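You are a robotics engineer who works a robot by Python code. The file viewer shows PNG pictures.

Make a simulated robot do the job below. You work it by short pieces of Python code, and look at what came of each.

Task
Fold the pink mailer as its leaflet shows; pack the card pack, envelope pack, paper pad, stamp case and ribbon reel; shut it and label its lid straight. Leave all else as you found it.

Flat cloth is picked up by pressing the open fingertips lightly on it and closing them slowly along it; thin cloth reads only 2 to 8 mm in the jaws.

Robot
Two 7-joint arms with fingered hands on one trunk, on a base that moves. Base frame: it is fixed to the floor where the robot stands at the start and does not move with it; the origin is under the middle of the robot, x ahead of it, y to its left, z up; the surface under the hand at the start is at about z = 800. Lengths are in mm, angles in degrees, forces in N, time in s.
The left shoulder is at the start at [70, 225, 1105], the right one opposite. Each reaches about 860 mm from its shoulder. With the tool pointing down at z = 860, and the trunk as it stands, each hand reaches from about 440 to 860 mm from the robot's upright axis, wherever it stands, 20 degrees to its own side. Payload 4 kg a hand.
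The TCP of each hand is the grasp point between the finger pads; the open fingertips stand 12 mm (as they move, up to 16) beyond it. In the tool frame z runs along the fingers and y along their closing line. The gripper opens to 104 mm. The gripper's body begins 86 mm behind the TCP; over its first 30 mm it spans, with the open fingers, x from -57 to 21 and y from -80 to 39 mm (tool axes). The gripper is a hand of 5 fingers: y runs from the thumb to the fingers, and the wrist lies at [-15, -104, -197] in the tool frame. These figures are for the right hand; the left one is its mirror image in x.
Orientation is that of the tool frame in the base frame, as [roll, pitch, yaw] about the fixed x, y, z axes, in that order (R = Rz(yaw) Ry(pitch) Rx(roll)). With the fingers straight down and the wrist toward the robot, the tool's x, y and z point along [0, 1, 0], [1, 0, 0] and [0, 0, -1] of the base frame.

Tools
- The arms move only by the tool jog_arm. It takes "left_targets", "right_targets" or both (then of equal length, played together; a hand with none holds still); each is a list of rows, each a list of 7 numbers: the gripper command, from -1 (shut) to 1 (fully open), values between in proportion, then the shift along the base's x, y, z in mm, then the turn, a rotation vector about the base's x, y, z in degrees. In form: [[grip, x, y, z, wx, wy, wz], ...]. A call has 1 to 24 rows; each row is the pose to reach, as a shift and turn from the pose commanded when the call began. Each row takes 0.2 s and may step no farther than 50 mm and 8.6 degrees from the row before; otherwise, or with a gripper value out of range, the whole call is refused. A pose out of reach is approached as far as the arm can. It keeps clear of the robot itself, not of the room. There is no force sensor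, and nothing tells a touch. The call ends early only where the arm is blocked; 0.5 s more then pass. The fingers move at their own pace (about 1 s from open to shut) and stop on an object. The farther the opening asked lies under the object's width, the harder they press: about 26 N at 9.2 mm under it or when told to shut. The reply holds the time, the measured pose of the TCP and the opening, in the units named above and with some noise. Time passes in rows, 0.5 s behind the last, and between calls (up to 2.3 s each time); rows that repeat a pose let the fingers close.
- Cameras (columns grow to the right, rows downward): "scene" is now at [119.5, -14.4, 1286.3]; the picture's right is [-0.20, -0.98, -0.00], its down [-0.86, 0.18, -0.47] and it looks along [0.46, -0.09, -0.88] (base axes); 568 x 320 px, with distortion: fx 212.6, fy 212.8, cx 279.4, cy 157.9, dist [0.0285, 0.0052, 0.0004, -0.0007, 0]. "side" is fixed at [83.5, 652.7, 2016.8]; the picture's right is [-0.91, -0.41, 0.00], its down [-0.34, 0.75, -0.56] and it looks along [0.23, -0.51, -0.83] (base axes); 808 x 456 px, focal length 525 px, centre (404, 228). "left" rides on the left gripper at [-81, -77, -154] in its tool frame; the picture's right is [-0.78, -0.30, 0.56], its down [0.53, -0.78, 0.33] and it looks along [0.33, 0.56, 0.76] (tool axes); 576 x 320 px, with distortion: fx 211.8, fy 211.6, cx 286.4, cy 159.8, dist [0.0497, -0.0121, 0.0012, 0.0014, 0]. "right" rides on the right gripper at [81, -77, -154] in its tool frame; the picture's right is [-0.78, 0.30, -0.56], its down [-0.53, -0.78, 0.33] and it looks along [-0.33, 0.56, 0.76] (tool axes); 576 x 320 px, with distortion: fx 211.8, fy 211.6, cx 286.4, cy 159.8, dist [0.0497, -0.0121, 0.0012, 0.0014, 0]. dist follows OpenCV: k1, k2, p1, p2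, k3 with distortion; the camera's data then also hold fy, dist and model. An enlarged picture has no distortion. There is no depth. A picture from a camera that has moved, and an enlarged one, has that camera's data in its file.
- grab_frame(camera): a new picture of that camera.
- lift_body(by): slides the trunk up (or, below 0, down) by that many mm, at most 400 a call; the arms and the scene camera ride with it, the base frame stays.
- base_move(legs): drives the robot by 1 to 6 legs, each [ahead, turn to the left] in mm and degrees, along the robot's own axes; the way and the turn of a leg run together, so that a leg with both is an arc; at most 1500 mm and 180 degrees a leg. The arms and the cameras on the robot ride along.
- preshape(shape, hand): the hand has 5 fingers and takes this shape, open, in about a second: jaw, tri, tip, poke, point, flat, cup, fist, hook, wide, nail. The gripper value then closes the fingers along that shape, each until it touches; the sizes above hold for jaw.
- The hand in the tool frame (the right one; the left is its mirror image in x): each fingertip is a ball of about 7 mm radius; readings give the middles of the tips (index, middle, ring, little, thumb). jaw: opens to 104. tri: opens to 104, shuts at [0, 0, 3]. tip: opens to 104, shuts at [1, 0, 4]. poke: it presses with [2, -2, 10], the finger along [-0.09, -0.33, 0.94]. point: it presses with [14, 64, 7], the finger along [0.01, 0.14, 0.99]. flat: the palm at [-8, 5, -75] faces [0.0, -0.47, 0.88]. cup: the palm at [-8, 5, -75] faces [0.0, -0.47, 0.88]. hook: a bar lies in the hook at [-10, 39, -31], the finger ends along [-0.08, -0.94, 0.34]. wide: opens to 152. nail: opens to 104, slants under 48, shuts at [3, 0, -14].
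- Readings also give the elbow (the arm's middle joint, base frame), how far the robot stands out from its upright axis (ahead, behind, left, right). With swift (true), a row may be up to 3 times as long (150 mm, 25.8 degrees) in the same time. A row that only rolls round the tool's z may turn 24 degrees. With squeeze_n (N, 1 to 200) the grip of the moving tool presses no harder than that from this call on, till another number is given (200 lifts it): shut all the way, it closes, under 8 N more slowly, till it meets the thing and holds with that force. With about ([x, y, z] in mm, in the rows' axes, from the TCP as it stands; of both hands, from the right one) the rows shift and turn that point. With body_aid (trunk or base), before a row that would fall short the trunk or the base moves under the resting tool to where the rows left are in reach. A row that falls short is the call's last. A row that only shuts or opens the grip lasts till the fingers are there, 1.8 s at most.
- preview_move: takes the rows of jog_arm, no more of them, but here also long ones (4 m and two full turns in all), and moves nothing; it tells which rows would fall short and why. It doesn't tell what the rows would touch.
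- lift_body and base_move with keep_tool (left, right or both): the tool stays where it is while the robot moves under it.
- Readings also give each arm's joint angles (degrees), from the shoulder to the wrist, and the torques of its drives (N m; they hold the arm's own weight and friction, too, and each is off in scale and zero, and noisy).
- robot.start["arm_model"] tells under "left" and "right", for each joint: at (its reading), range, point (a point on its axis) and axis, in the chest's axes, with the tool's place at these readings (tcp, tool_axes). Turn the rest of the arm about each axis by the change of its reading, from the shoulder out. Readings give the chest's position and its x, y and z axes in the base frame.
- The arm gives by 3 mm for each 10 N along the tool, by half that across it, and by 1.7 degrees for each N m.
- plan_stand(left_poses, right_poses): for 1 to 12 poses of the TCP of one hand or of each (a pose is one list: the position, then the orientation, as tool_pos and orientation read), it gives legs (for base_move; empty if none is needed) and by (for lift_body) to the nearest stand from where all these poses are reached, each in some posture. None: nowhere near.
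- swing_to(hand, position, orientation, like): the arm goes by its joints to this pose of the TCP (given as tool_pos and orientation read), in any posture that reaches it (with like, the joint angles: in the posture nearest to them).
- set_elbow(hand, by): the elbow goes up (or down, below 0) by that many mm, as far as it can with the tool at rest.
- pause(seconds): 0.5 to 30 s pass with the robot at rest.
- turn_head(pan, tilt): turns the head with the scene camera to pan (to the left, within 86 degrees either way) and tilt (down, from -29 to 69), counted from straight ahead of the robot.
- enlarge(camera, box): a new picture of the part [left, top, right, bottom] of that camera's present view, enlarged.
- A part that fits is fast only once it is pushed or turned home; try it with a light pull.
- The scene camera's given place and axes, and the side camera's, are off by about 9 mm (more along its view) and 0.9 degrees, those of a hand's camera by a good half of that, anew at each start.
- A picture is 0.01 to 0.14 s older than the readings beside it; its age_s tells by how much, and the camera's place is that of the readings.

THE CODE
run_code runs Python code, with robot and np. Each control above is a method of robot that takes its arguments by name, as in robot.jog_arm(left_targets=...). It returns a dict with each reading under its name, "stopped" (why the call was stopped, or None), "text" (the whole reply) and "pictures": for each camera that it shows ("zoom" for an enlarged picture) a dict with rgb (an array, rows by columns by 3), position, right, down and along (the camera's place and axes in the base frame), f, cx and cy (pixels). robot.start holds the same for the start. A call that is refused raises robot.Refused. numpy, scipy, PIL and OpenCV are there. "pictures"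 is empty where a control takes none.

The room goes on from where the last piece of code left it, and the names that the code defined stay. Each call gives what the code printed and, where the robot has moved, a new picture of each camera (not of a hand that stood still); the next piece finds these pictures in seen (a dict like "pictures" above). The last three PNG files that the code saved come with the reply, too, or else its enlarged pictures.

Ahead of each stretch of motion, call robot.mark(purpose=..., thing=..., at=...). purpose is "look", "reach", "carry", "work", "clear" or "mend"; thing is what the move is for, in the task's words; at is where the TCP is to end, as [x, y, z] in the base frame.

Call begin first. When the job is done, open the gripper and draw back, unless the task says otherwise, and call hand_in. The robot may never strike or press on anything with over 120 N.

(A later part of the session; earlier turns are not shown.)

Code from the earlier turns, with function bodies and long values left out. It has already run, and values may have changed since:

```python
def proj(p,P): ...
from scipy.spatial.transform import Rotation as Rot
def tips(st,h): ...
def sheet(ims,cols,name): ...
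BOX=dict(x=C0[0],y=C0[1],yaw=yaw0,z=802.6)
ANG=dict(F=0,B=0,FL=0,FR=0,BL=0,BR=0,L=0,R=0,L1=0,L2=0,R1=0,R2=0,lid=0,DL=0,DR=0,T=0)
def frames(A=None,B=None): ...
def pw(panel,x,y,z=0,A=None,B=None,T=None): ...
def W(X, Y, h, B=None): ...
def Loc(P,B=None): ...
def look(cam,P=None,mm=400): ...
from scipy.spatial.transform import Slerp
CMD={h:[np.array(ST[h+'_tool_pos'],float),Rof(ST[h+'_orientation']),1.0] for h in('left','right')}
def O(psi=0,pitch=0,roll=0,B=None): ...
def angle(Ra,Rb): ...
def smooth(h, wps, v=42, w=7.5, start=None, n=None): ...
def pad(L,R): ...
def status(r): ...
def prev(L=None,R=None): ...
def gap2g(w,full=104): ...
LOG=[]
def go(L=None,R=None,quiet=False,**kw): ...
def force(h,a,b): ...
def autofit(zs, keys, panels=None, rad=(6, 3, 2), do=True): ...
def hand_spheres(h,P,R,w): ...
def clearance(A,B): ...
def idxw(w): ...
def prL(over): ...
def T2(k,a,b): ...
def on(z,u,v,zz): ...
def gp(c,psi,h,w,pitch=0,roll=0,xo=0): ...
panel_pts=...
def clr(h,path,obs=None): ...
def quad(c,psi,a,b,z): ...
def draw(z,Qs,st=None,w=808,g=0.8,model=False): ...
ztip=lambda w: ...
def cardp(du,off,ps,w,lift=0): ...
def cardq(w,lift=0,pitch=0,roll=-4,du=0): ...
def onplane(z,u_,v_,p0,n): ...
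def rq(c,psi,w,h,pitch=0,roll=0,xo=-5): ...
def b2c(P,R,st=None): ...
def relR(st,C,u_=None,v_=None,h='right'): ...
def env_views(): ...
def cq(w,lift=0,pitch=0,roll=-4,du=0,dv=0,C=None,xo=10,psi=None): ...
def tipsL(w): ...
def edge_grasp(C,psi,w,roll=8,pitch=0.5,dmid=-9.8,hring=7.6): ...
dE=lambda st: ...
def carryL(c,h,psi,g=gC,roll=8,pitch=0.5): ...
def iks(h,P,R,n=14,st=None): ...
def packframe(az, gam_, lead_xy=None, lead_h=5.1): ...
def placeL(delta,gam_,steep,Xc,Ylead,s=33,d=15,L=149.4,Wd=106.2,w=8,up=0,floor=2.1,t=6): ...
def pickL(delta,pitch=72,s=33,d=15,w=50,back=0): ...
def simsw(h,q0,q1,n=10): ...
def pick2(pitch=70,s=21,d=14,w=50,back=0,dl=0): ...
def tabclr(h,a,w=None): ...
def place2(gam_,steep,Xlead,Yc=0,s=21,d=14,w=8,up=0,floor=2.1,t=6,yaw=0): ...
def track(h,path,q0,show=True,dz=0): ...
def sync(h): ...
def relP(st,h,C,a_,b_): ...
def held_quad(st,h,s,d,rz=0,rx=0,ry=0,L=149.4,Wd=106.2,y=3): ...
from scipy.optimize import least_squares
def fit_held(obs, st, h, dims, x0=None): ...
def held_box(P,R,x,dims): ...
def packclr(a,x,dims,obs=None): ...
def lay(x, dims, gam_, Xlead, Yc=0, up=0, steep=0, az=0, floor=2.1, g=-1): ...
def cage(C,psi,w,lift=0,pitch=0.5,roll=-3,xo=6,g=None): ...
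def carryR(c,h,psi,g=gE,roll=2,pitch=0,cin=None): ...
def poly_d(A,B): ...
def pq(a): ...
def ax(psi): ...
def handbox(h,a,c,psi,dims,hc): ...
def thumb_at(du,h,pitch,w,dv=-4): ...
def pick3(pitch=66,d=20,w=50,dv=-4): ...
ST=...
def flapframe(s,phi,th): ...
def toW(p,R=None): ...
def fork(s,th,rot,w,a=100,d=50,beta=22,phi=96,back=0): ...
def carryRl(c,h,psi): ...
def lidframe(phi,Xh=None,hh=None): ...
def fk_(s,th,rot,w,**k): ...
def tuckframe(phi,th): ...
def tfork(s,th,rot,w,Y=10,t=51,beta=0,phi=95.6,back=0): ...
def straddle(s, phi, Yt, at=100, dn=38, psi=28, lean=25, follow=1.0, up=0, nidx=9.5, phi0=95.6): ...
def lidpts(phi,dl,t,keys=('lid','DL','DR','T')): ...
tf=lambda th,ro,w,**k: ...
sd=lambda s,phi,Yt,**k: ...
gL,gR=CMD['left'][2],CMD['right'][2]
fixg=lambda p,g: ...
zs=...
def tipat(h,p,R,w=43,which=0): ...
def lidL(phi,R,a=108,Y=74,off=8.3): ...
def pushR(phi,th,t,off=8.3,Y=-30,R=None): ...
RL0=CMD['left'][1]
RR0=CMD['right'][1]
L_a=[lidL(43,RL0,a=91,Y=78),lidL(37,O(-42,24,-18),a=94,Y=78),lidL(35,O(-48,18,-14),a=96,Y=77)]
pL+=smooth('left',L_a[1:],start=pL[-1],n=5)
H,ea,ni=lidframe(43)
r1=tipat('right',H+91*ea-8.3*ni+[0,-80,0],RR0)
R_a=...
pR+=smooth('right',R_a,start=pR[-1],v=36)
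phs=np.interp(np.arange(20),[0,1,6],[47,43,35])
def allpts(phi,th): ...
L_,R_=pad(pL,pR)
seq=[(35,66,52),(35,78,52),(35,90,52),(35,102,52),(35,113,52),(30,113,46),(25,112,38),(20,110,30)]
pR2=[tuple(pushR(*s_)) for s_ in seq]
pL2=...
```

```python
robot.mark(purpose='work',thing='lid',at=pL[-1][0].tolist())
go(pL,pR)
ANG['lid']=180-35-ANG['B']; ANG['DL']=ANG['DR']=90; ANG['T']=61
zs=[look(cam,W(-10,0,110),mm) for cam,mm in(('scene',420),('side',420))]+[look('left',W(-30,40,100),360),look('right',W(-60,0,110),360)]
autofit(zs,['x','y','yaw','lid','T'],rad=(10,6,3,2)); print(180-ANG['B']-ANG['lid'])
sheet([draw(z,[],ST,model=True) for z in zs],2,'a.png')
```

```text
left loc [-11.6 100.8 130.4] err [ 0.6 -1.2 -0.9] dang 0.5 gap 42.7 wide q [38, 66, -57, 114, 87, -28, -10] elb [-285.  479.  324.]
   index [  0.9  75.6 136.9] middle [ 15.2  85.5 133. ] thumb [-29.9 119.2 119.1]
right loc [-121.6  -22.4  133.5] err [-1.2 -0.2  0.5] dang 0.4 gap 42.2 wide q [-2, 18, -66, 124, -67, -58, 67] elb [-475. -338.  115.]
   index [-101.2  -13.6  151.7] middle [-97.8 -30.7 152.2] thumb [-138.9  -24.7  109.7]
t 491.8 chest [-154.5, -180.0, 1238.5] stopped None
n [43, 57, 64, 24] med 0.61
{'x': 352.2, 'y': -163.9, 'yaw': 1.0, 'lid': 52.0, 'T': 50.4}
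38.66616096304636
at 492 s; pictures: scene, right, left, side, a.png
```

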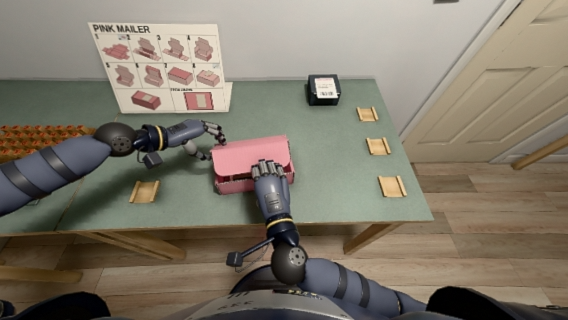

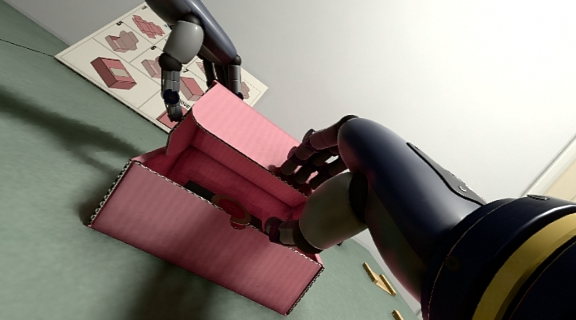

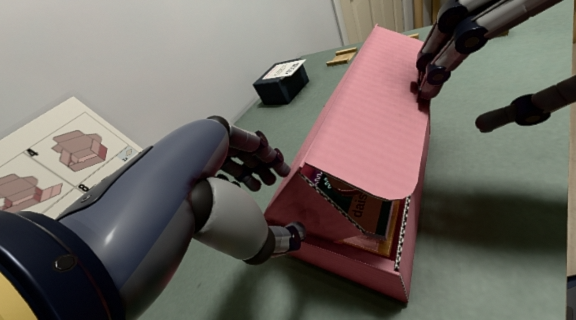

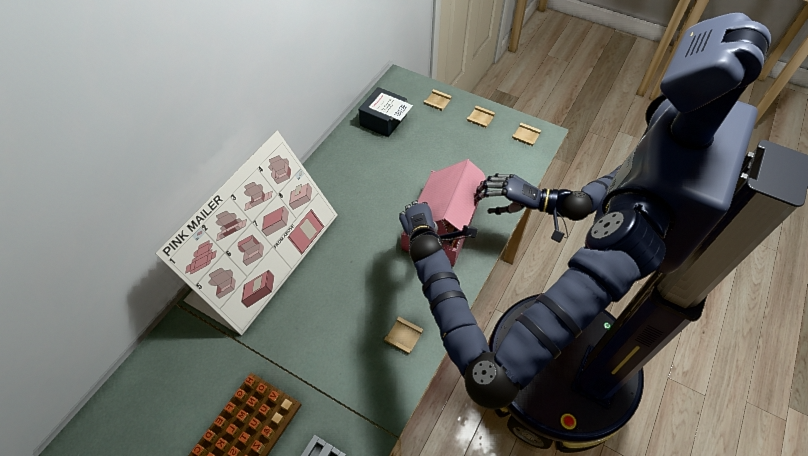

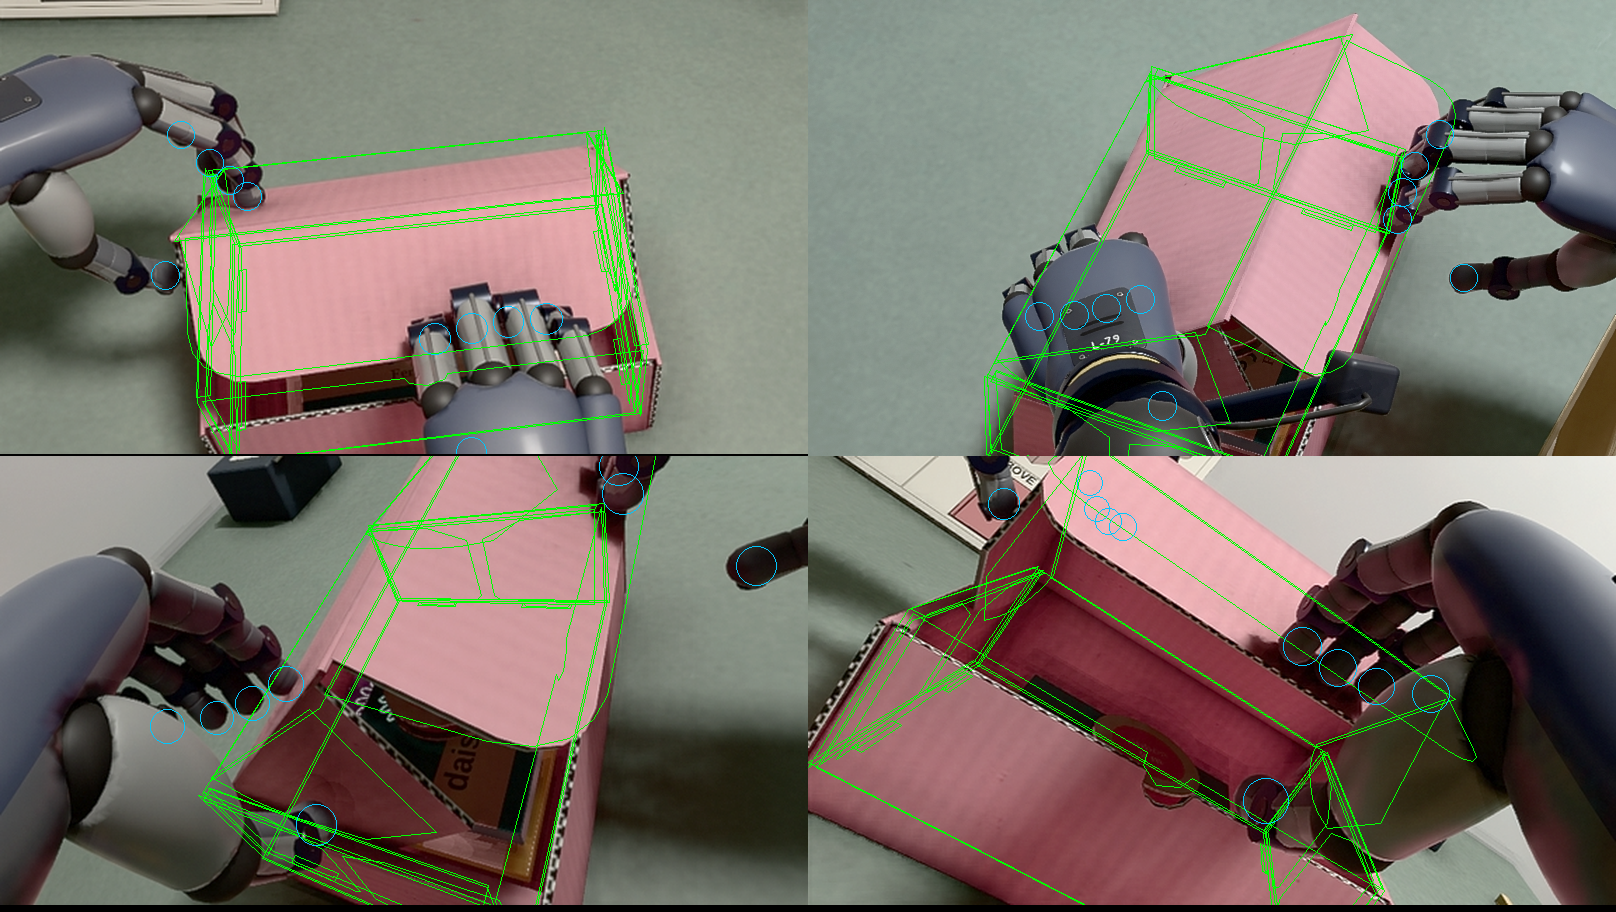

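```python
def ptfit(obs,keys):
    def setp(x):
        for k,v_ in zip(keys,x): (BOX if k in BOX else ANG)[k]=v_
    def res(x):
        setp(x); T=frames(); out=[]
        for z,u_,v_,k,px_,py_ in obs:
            q=pw(k,px_,py_,T=T); sc=808/z['rgb'].shape[1]; uv=(proj(z,q)+.5)*sc-.5
            out+=list((np.ravel(uv)-[u_,v_])*((q-z['position'])@z['along'])/(z['f']*sc))
        return np.array(out)
    s=least_squares(res,[float((BOX if k in BOX else ANG)[k]) for k in keys],loss='soft_l1'); setp(s.x); print(dict(zip(keys,s.x.round(1).tolist())),res(s.x).round(1).tolist())
a,b,c,d=zs
ptfit([(a,207,431,'F',-149,113),(a,654,362,'F',-149,-113),(a,651,424,'F',-74.3,-113),(b,362,80,'B',149,-113),(b,547,16,'lid',293.7,-105),(b,418,322,'lid',293.7,105),(a,627,175,'lid',293.7,-105),(a,172,237,'lid',293.7,105),(c,322,216,'lid',293.7,105),(d,86,170,'F',-149,113),(c,560,290,'T',357,93),(a,222,377,'T',361,86)],['x','y','yaw','lid','T'])
autofit(zs,['x','y','yaw','lid','T','B'],rad=(5,3,2)); print(180-ANG['B']-ANG['lid'])
sheet([draw(z,[],ST,model=True) for z in zs],2,'a.png'); status(ST)
```

```text
{'x': 338.4, 'y': -164.8, 'yaw': 2.9, 'lid': 45.5, 'T': 78.1} [0.7, 0.7, -0.9, 2.3, -4.0, 2.3, -1.7, -0.7, -0.6, 0.0, -2.5, -0.4, 0.5, 0.4, -0.7, -0.0, 0.4, 1.8, 0.8, 1.0, 0.3, -0.2, 5.5, -0.3]
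n [138, 137, 115, 46] med 0.34
{'x': 338.1, 'y': -164.0, 'yaw': 3.2, 'lid': 45.0, 'T': 69.7, 'B': 89.2}
45.778311930869314
left loc [ 11.5 103.1 130.4] err [ 0.5 -1.2 -0.9] dang 0.5 gap 42.7 wide q [38, 66, -57, 114, 87, -28, -10] elb [-240.  496.  324.]
   index [ 22.6  77.3 136.9] middle [ 37.5  86.4 133. ] thumb [ -5.8 122.5 119.1]
right loc [-105.1  -13.8  133.5] err [-1.2 -0.2  0.5] dang 0.4 gap 42.2 wide q [-2, 18, -66, 124, -67, -58, 67] elb [-476. -309.  115.]
   index [-84.3  -6.1 151.7] middle [-81.8 -23.4 152.2] thumb [-122.6  -15.1  109.7]
t 491.8 chest [-154.5, -180.0, 1238.5] stopped None
at 492 s; pictures: a.png
```

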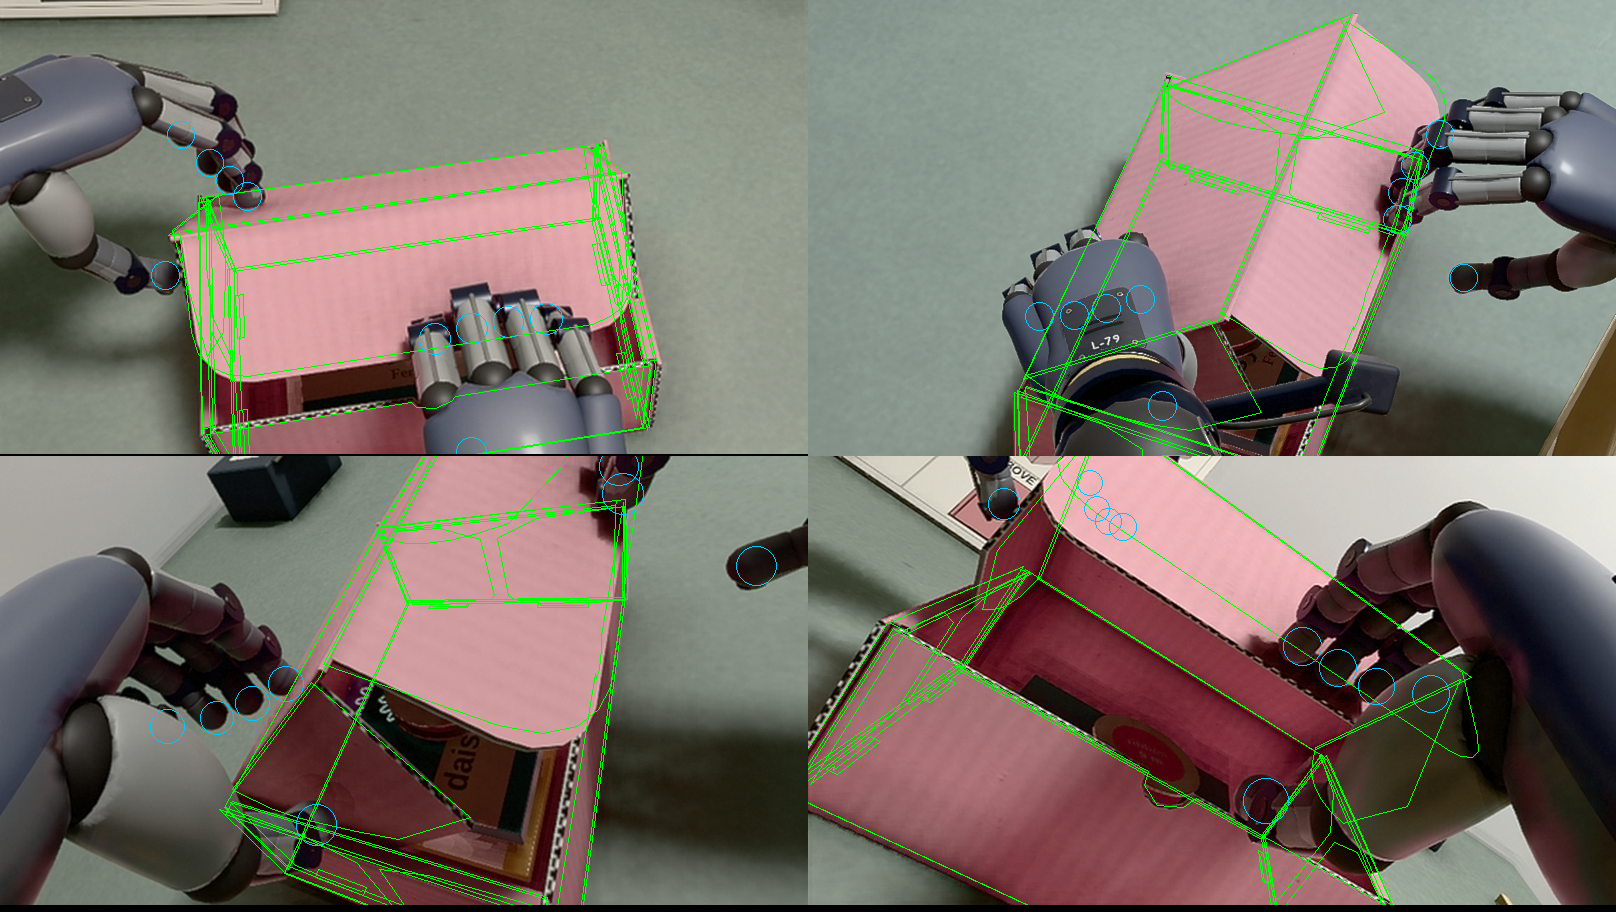

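```python
zq=[look('left',W(-10,108,85),150),look('right',W(-10,108,85),170),look('scene',W(-10,-108,85),170),look('side',W(10,-108,85),200),look('scene',W(-10,108,85),170),look('left',W(50,108,80),120)]
sheet([draw(z,[],None,g=0.55) for z in zq],2,'a.png')
print(force('left',LOG[-3],ST)[0])
```

```text
[ 0.49 -3.1  -0.51]
at 492 s; pictures: a.png
```

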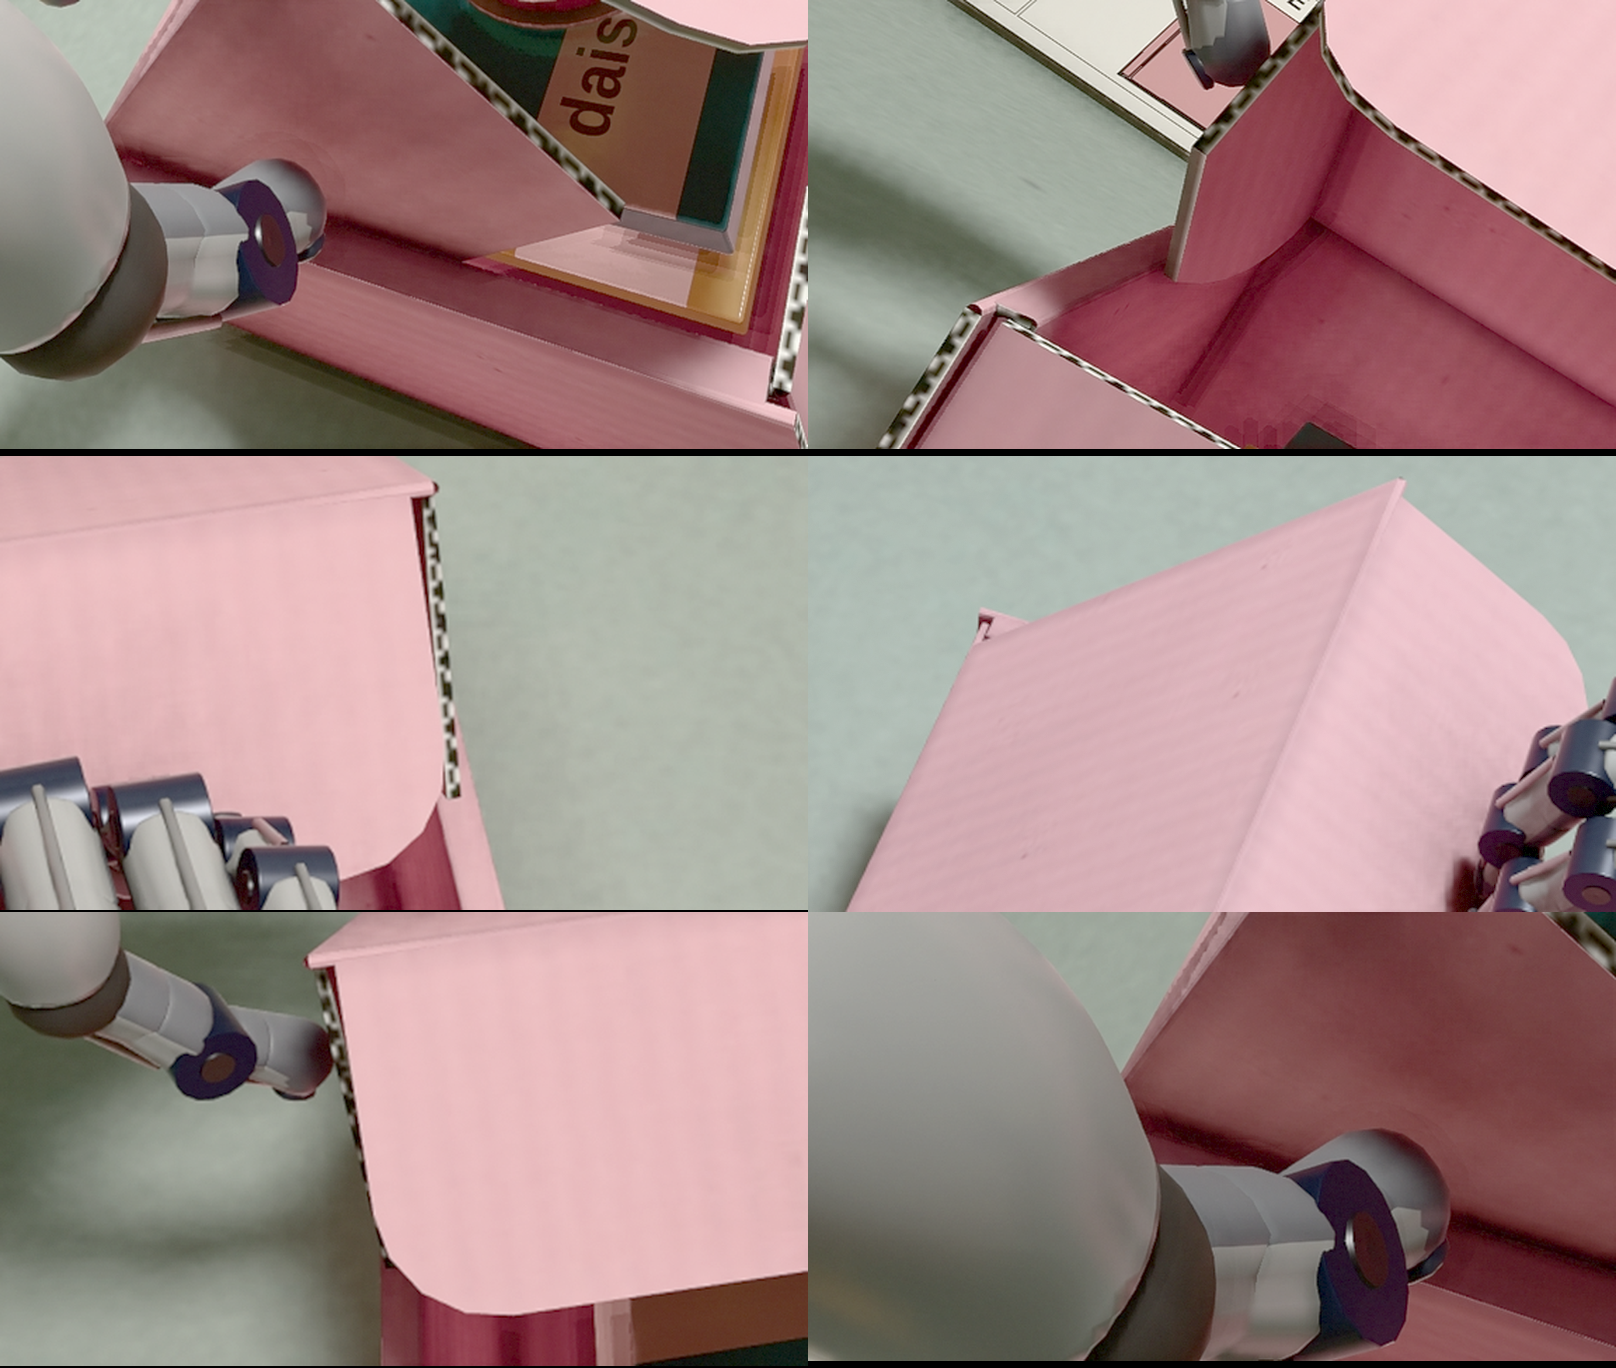

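```python
zq=[look('right',W(-10,-100,90),200),look('right',W(-10,108,90),120),look('scene',W(-30,-108,95),130),look('left',W(-10,108,95),170)]
autofit(zs,['DL','DR'],rad=(10,5,3))
sheet([draw(z,[],None,g=0.55,model=True) for z in zq],2,'a.png')
for k,y in(('DL',170.8),('DR',-170.8)): print(k,[Loc(pw(k,x,y)).round(1).tolist() for x in(213.2,264.2)])
```

```text
n [174, 181, 152, 93] med 0.45
{'DL': 87.9, 'DR': 89.3}
DL [[-16.6, 106.5, 75.9], [-52.2, 106.5, 112.5]]
DR [[-16.6, -104.8, 75.9], [-52.2, -104.8, 112.5]]
at 492 s; pictures: a.png
```

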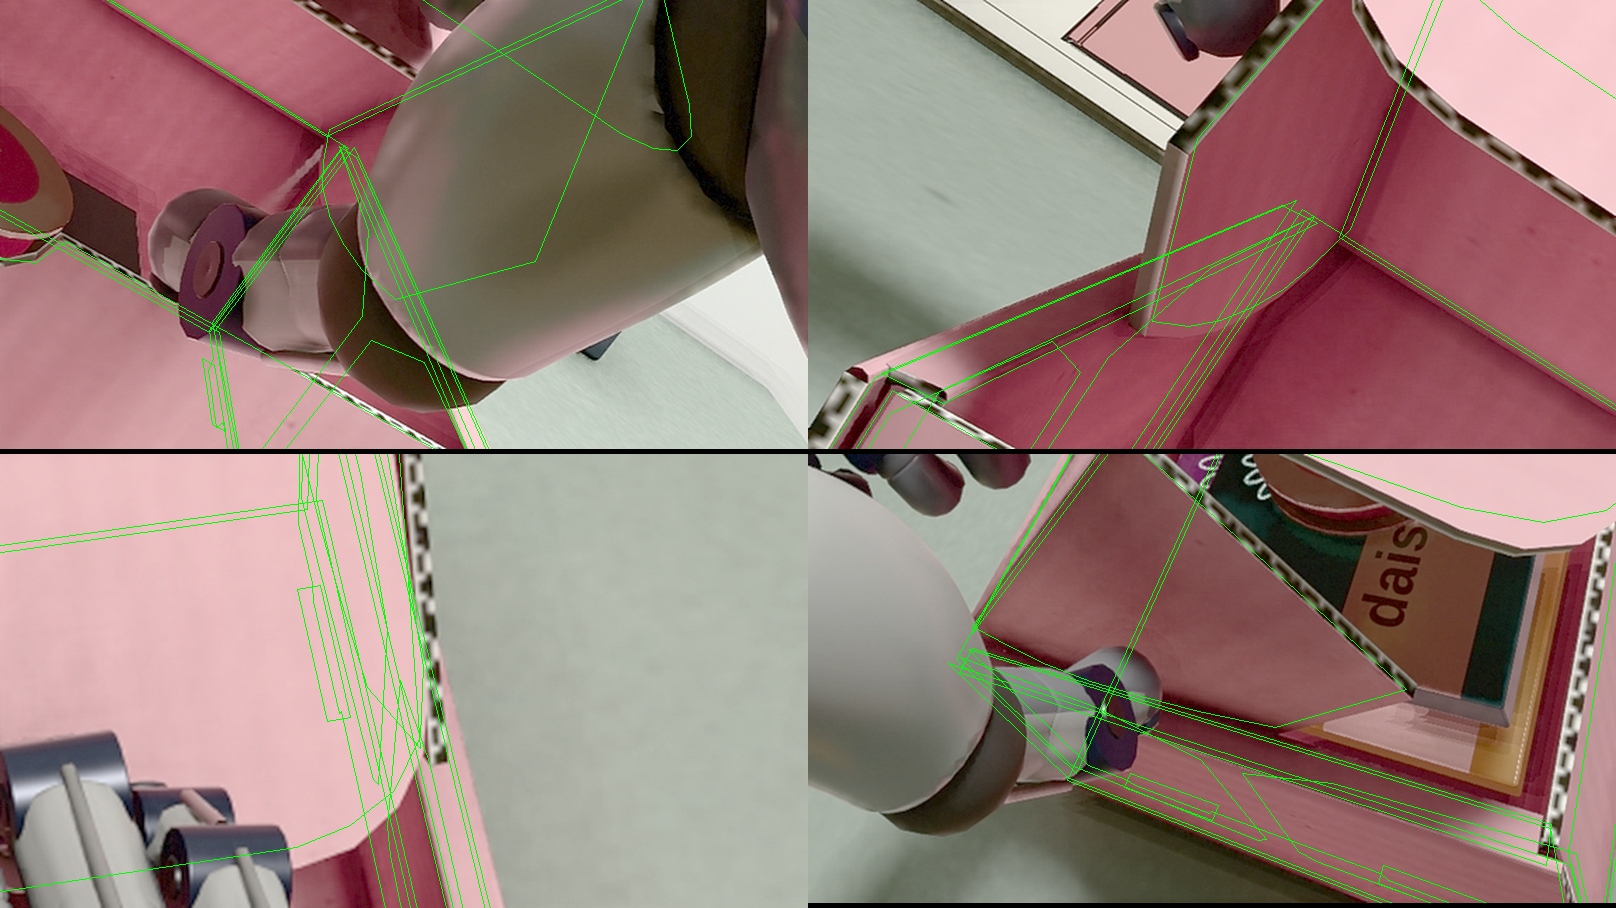

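```python
ANG['T']=78; HX=[75.2,75.8]
RLn=CMD['left'][1]; RRn=CMD['right'][1]
seq=[(44.5,84,59),(42.5,93,56),(40,102,54),(37,110,53),(34,115,51)]
pR2=[tuple(pushR(*s_,off=7.5,Y=-24,R=RRn)) for s_ in seq]
pL2=[tuple(lidL(s_[0],RLn,a=80,Y=77,off=5.5)) for s_ in seq]
print([np.round(Loc(a[0])-Loc(CMD['left'][0]),1).tolist() for a in pL2]); print([np.round(Loc(a[0])-Loc(CMD['right'][0]),1).tolist() for a in pR2])
go(pL2,pR2)
ANG['lid']=180-34-ANG['B']; ANG['T']=113
zs=[look(cam,W(-20,0,100),mm) for cam,mm in(('scene',400),('side',400))]+[look('left',W(-45,60,100),300),look('right',W(-60,20,100),330)]
sheet([draw(z,[],ST,model=True) for z in zs],2,'a.png')
```

```text
[[-1.1, -1.7, -1.9], [-3.2, -1.7, -3.8], [-5.6, -1.7, -6.2], [-8.5, -1.7, -9.3], [-11.1, -1.7, -12.6]]
[[2.9, -1.3, -5.8], [8.3, -1.3, -16.2], [13.6, -1.3, -26.7], [18.2, -1.3, -36.9], [21.1, -1.3, -43.8]]
left loc [  0.1 102.8 118.2] err [ 0.2  0.1 -0.5] dang 0.4 gap 44.3 wide q [36, 66, -58, 114, 86, -26, -10] elb [-248.  500.  324.]
   index [ 13.5  75.5 125.1] middle [ 26.   86.  120.8] thumb [-17.2 122.2 106.9]
right loc [-84.5 -14.9  87.4] err [-1.6 -0.  -1.8] dang 0.6 gap 41.9 wide q [-1, 18, -64, 115, -71, -53, 77] elb [-468. -307.  116.]
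   index [-63.7  -7.2 105.7] middle [-62.7 -24.1 104.9] thumb [-101.8  -16.3   63.5]
t 493.3 chest [-154.5, -179.8, 1238.5] stopped None
at 493 s; pictures: scene, right, left, side, a.png
```

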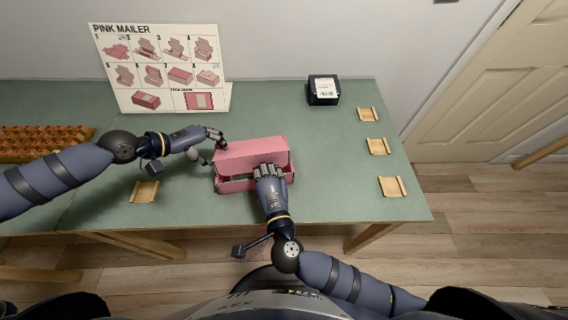

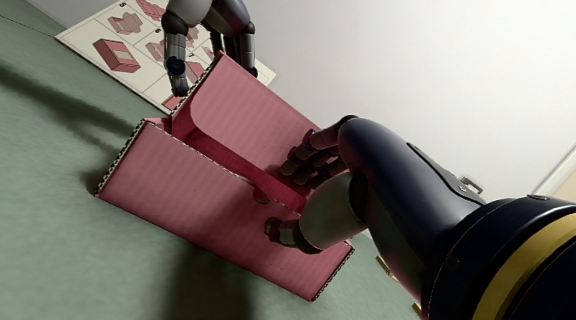

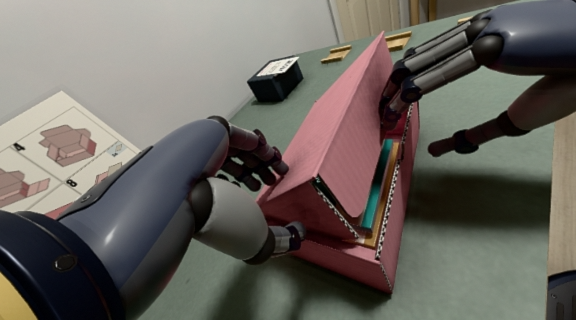

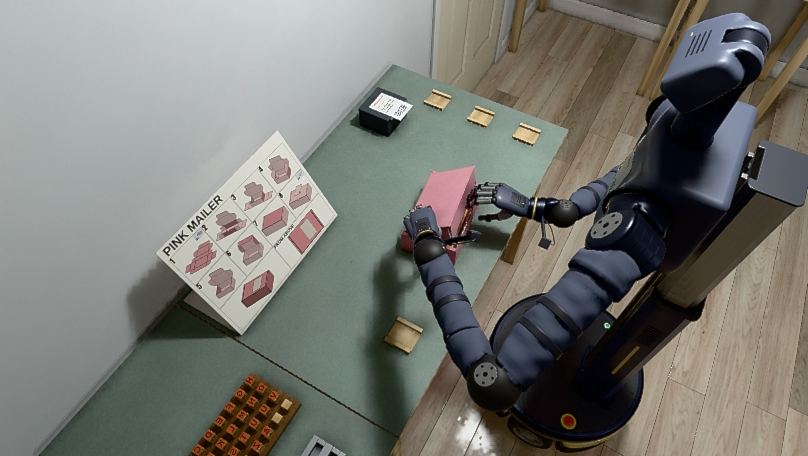

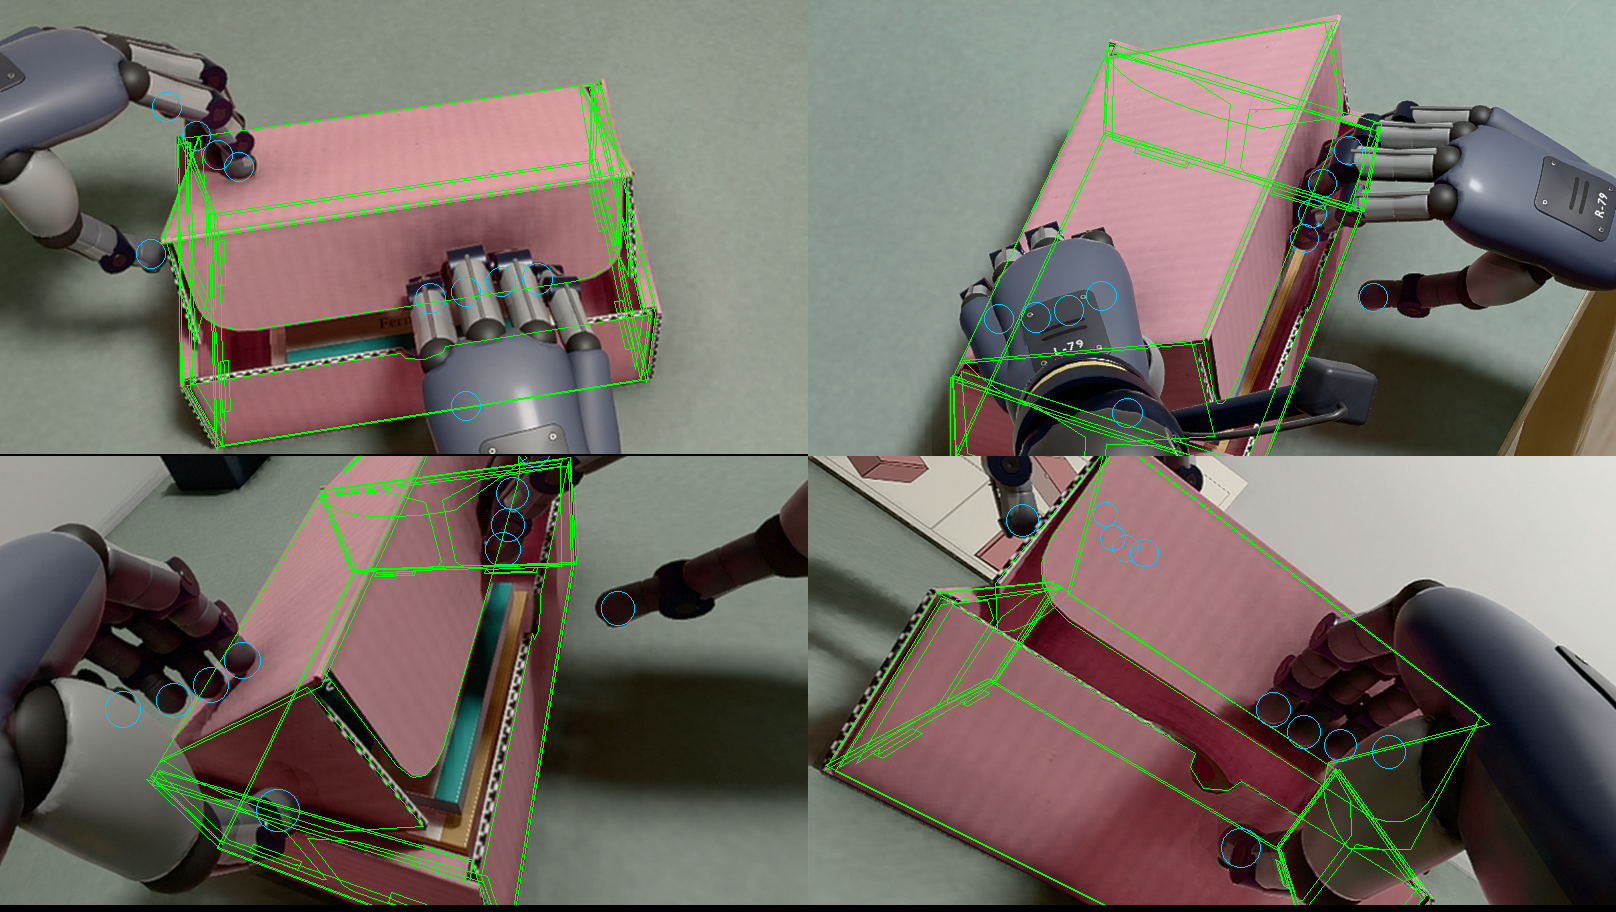

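```python
seq=[(30,114,45),(25.5,112,38),(21,108,30)]
pR3=[tuple(pushR(*s_,off=7.5,Y=-24,R=RRn)) for s_ in seq]
e=pR3[-1]
pR3+=[(e[0]+[-9,0,3],RRn,e[2]),(e[0]+[-22,-8,12],RRn,e[2]),(e[0]+[-30,-25,26],RRn,e[2]),(e[0]+[-32,-48,40],RRn,e[2])]
Rl_end=O(-58,-3,1); sl=Slerp([0,1],Rot.from_matrix(np.array([RLn,Rl_end])))
pL3=[tuple(lidL(ph,sl(s_).as_matrix(),a=a_,Y=Y_,off=5.5)) for ph,s_,a_,Y_ in((30,0,79,77),(25.5,0.05,79,77),(21,0.2,79,76.5),(17,0.42,79,76),(13,0.64,79,75.5),(9,0.84,79,75),(6,1,79,75))]
WL=panel_pts(['L','L1'],3)
print(clr('left',[(a[0],a[1],gap2g(44,152)) for a in pL3+[tuple(lidL(0,Rl_end,a=79,Y=75,off=5.5))]],WL),clr('right',pR3,panel_pts(['F'],4)))
print([round(angle(a[1],b[1]),1) for a,b in zip(pL3,pL3[1:])])
r=prev(pL3,pR3)
if not any('short' in k for k in r):
    go(pL3,pR3)
    ANG['lid']=180-6-ANG['B']; ANG['T']=90
    zs=[look(cam,W(-10,0,70),mm) for cam,mm in(('scene',400),('side',400))]+[look('left',W(-45,60,80),300),look('right',W(-60,0,70),330)]
    sheet([draw(z,[],ST,model=True) for z in zs],2,'a.png')
```

```text
[17.2, 13.4, 11.5, 11.8, 11.9, 11.3, 11.1, 4.8] [17.4, 18.5, 15.0, 17.1, 29.4, 45.9, 59.9]
[np.float64(1.3), np.float64(3.9), np.float64(5.7), np.float64(5.7), np.float64(5.2), np.float64(4.2)]
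every row is in reach
left fingertips at the last pose, as now bent (base frame): [[333.0, -92.0, 889.0], [346.0, -81.0, 889.0], [359.0, -72.0, 894.0], [374.0, -65.0, 906.0], [304.0, -40.0, 893.0]]
right fingertips at the last pose, as now bent (base frame): [[235.0, -224.0, 939.0], [237.0, -241.0, 938.0], [238.0, -258.0, 942.0], [232.0, -274.0, 952.0], [198.0, -235.0, 897.0]]
left loc [-11.7  98.7  97.2] err [ 1.  -3.1  2.1] dang 0.2 gap 42.3 wide q [47, 57, -65, 118, 59, -56, 9] elb [-197.  459.  310.]
   index [-3.  73.3 93.3] middle [12.7 80.4 91.8] thumb [-27.  122.5  95.8]
right loc [-126.3  -62.3  121.8] err [-0.  -1.3  2. ] dang 0.6 gap 42.8 wide q [-6, 28, -63, 128, -70, -55, 74] elb [-506. -358.  138.]
   index [-105.4  -54.6  140. ] middle [-102.6  -71.3  140.6] thumb [-143.7  -63.6   98. ]
t 495.2 chest [-154.4, -180.7, 1237.6] stopped None
at 495 s; pictures: scene, right, left, side, a.png
```

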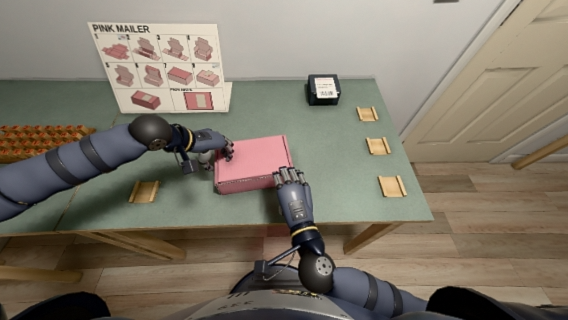

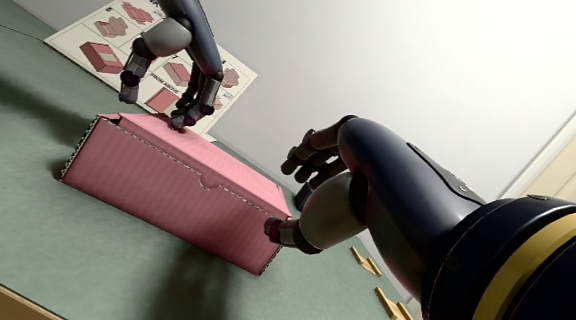

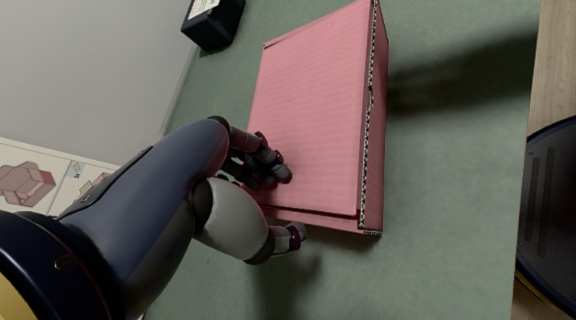

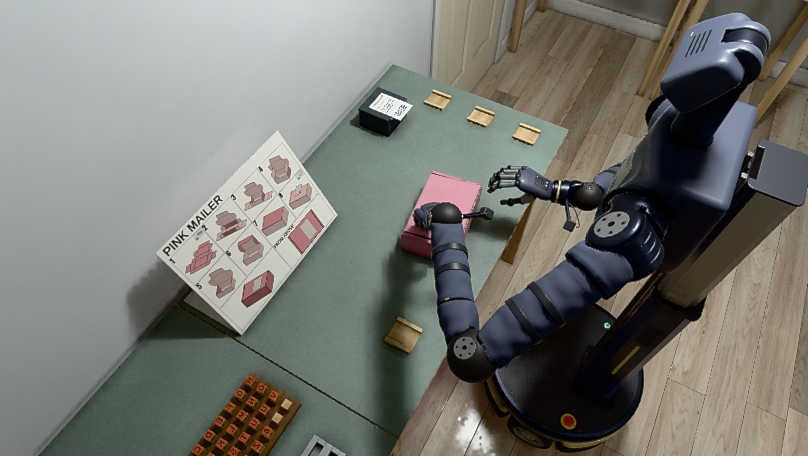

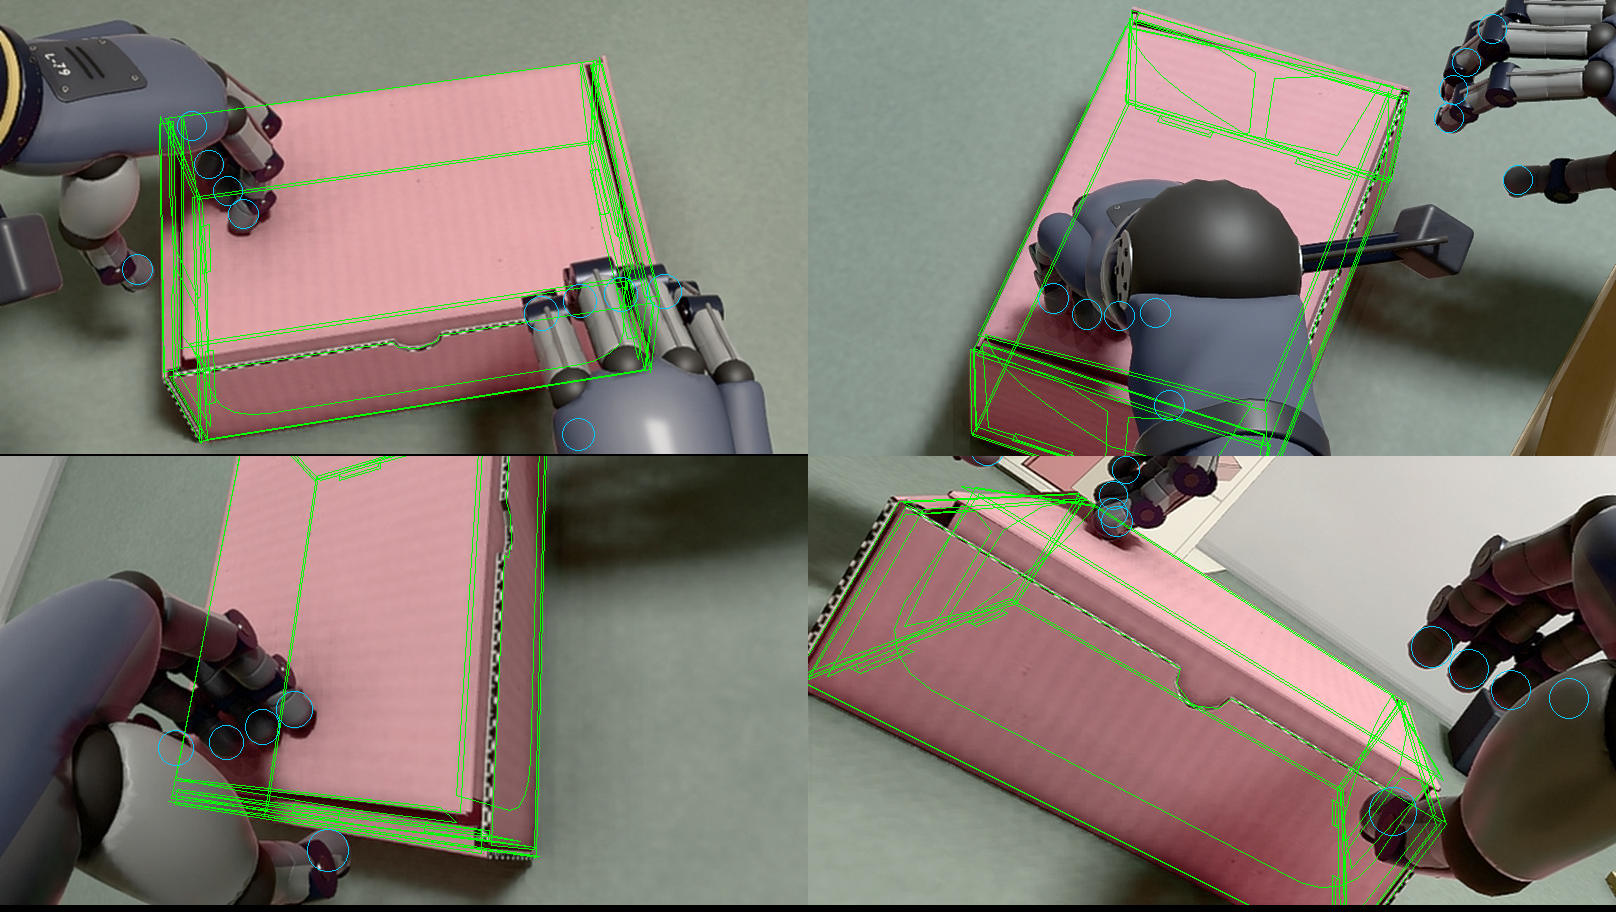

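```python
import inspect
zs=[look(c,W(0,0,60),400) for c in ('scene','side')]
zl=look('left',W(-30,30,75),330); zr=look('right',W(-70,0,60),330)
sheet([draw(z,[],ST,model=True) for z in zs]+[draw(zl,[],ST),draw(zr,[],ST)],2,'a.png')
status(ST)
```

```text
left loc [-11.7  98.7  97.2] err [ 1.  -3.1  2.1] dang 0.2 gap 42.3 wide q [47, 57, -65, 118, 59, -56, 9] elb [-197.  459.  310.]
   index [-3.  73.3 93.3] middle [12.7 80.4 91.8] thumb [-27.  122.5  95.8]
right loc [-126.3  -62.3  121.8] err [-0.  -1.3  2. ] dang 0.6 gap 42.8 wide q [-6, 28, -63, 128, -70, -55, 74] elb [-506. -358.  138.]
   index [-105.4  -54.6  140. ] middle [-102.6  -71.3  140.6] thumb [-143.7  -63.6   98. ]
t 495.2 chest [-154.4, -180.7, 1237.6] stopped None
at 495 s; pictures: a.png
```

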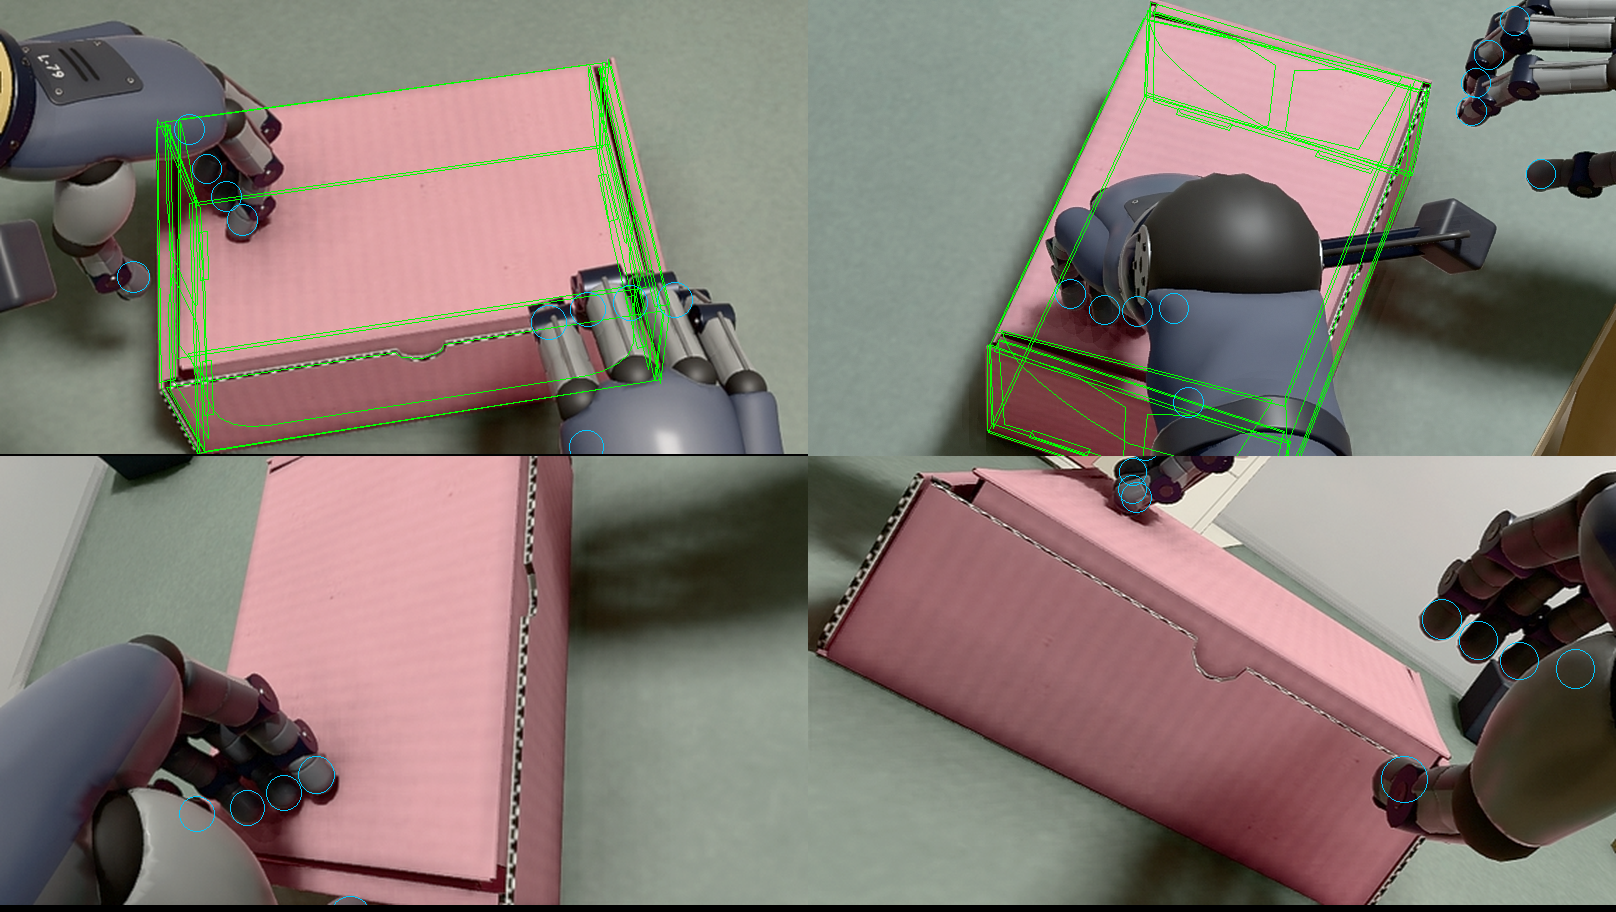

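```python
wp=lidL(0,Rl_end,a=79,Y=75,off=5.5)
print(Loc(CMD['left'][0]),Loc(wp[0]))
L=smooth('left',[wp],v=4)
r=prev(L)
robot.mark(purpose='work',thing='lid of the mailer',at=[float(v) for v in wp[0]])
go(L)
zs=[look(c,W(0,0,60),400) for c in ('scene','side')]
zl=look('left',W(-30,30,75),330); zr=look('right',W(-70,0,60),330)
sheet([draw(z,[],ST) for z in zs]+[draw(zl,[],ST),draw(zr,[],ST)],2,'a.png')
```

```text
[-12.66 101.79  95.1 ] [-13.67 101.79  86.87]
every row is in reach
left fingertips at the last pose, as now bent (base frame): [[330.0, -89.0, 882.0], [345.0, -81.0, 881.0], [358.0, -72.0, 885.0], [373.0, -66.0, 897.0], [303.0, -41.0, 885.0]]
left loc [-13.4  99.8  87.9] err [ 0.2 -2.   1. ] dang 0.2 gap 42.5 wide q [46, 57, -65, 118, 58, -55, 9] elb [-200.  460.  307.]
   index [-3.9 73.4 82.9] middle [11.  81.5 82.5] thumb [-28.8 123.6  86.5]
right loc [-127.   -61.7  120.5] err [-0.8 -0.7  0.7] dang 0.4 gap 42.8 wide q [-6, 28, -63, 128, -70, -55, 74] elb [-502. -357.  139.]
   index [-106.2  -54.1  138.7] middle [-103.4  -70.8  139.3] thumb [-144.4  -63.1   96.7]
t 496.3 chest [-154.8, -180.0, 1237.7] stopped None
at 496 s; pictures: scene, left, side, a.png
```

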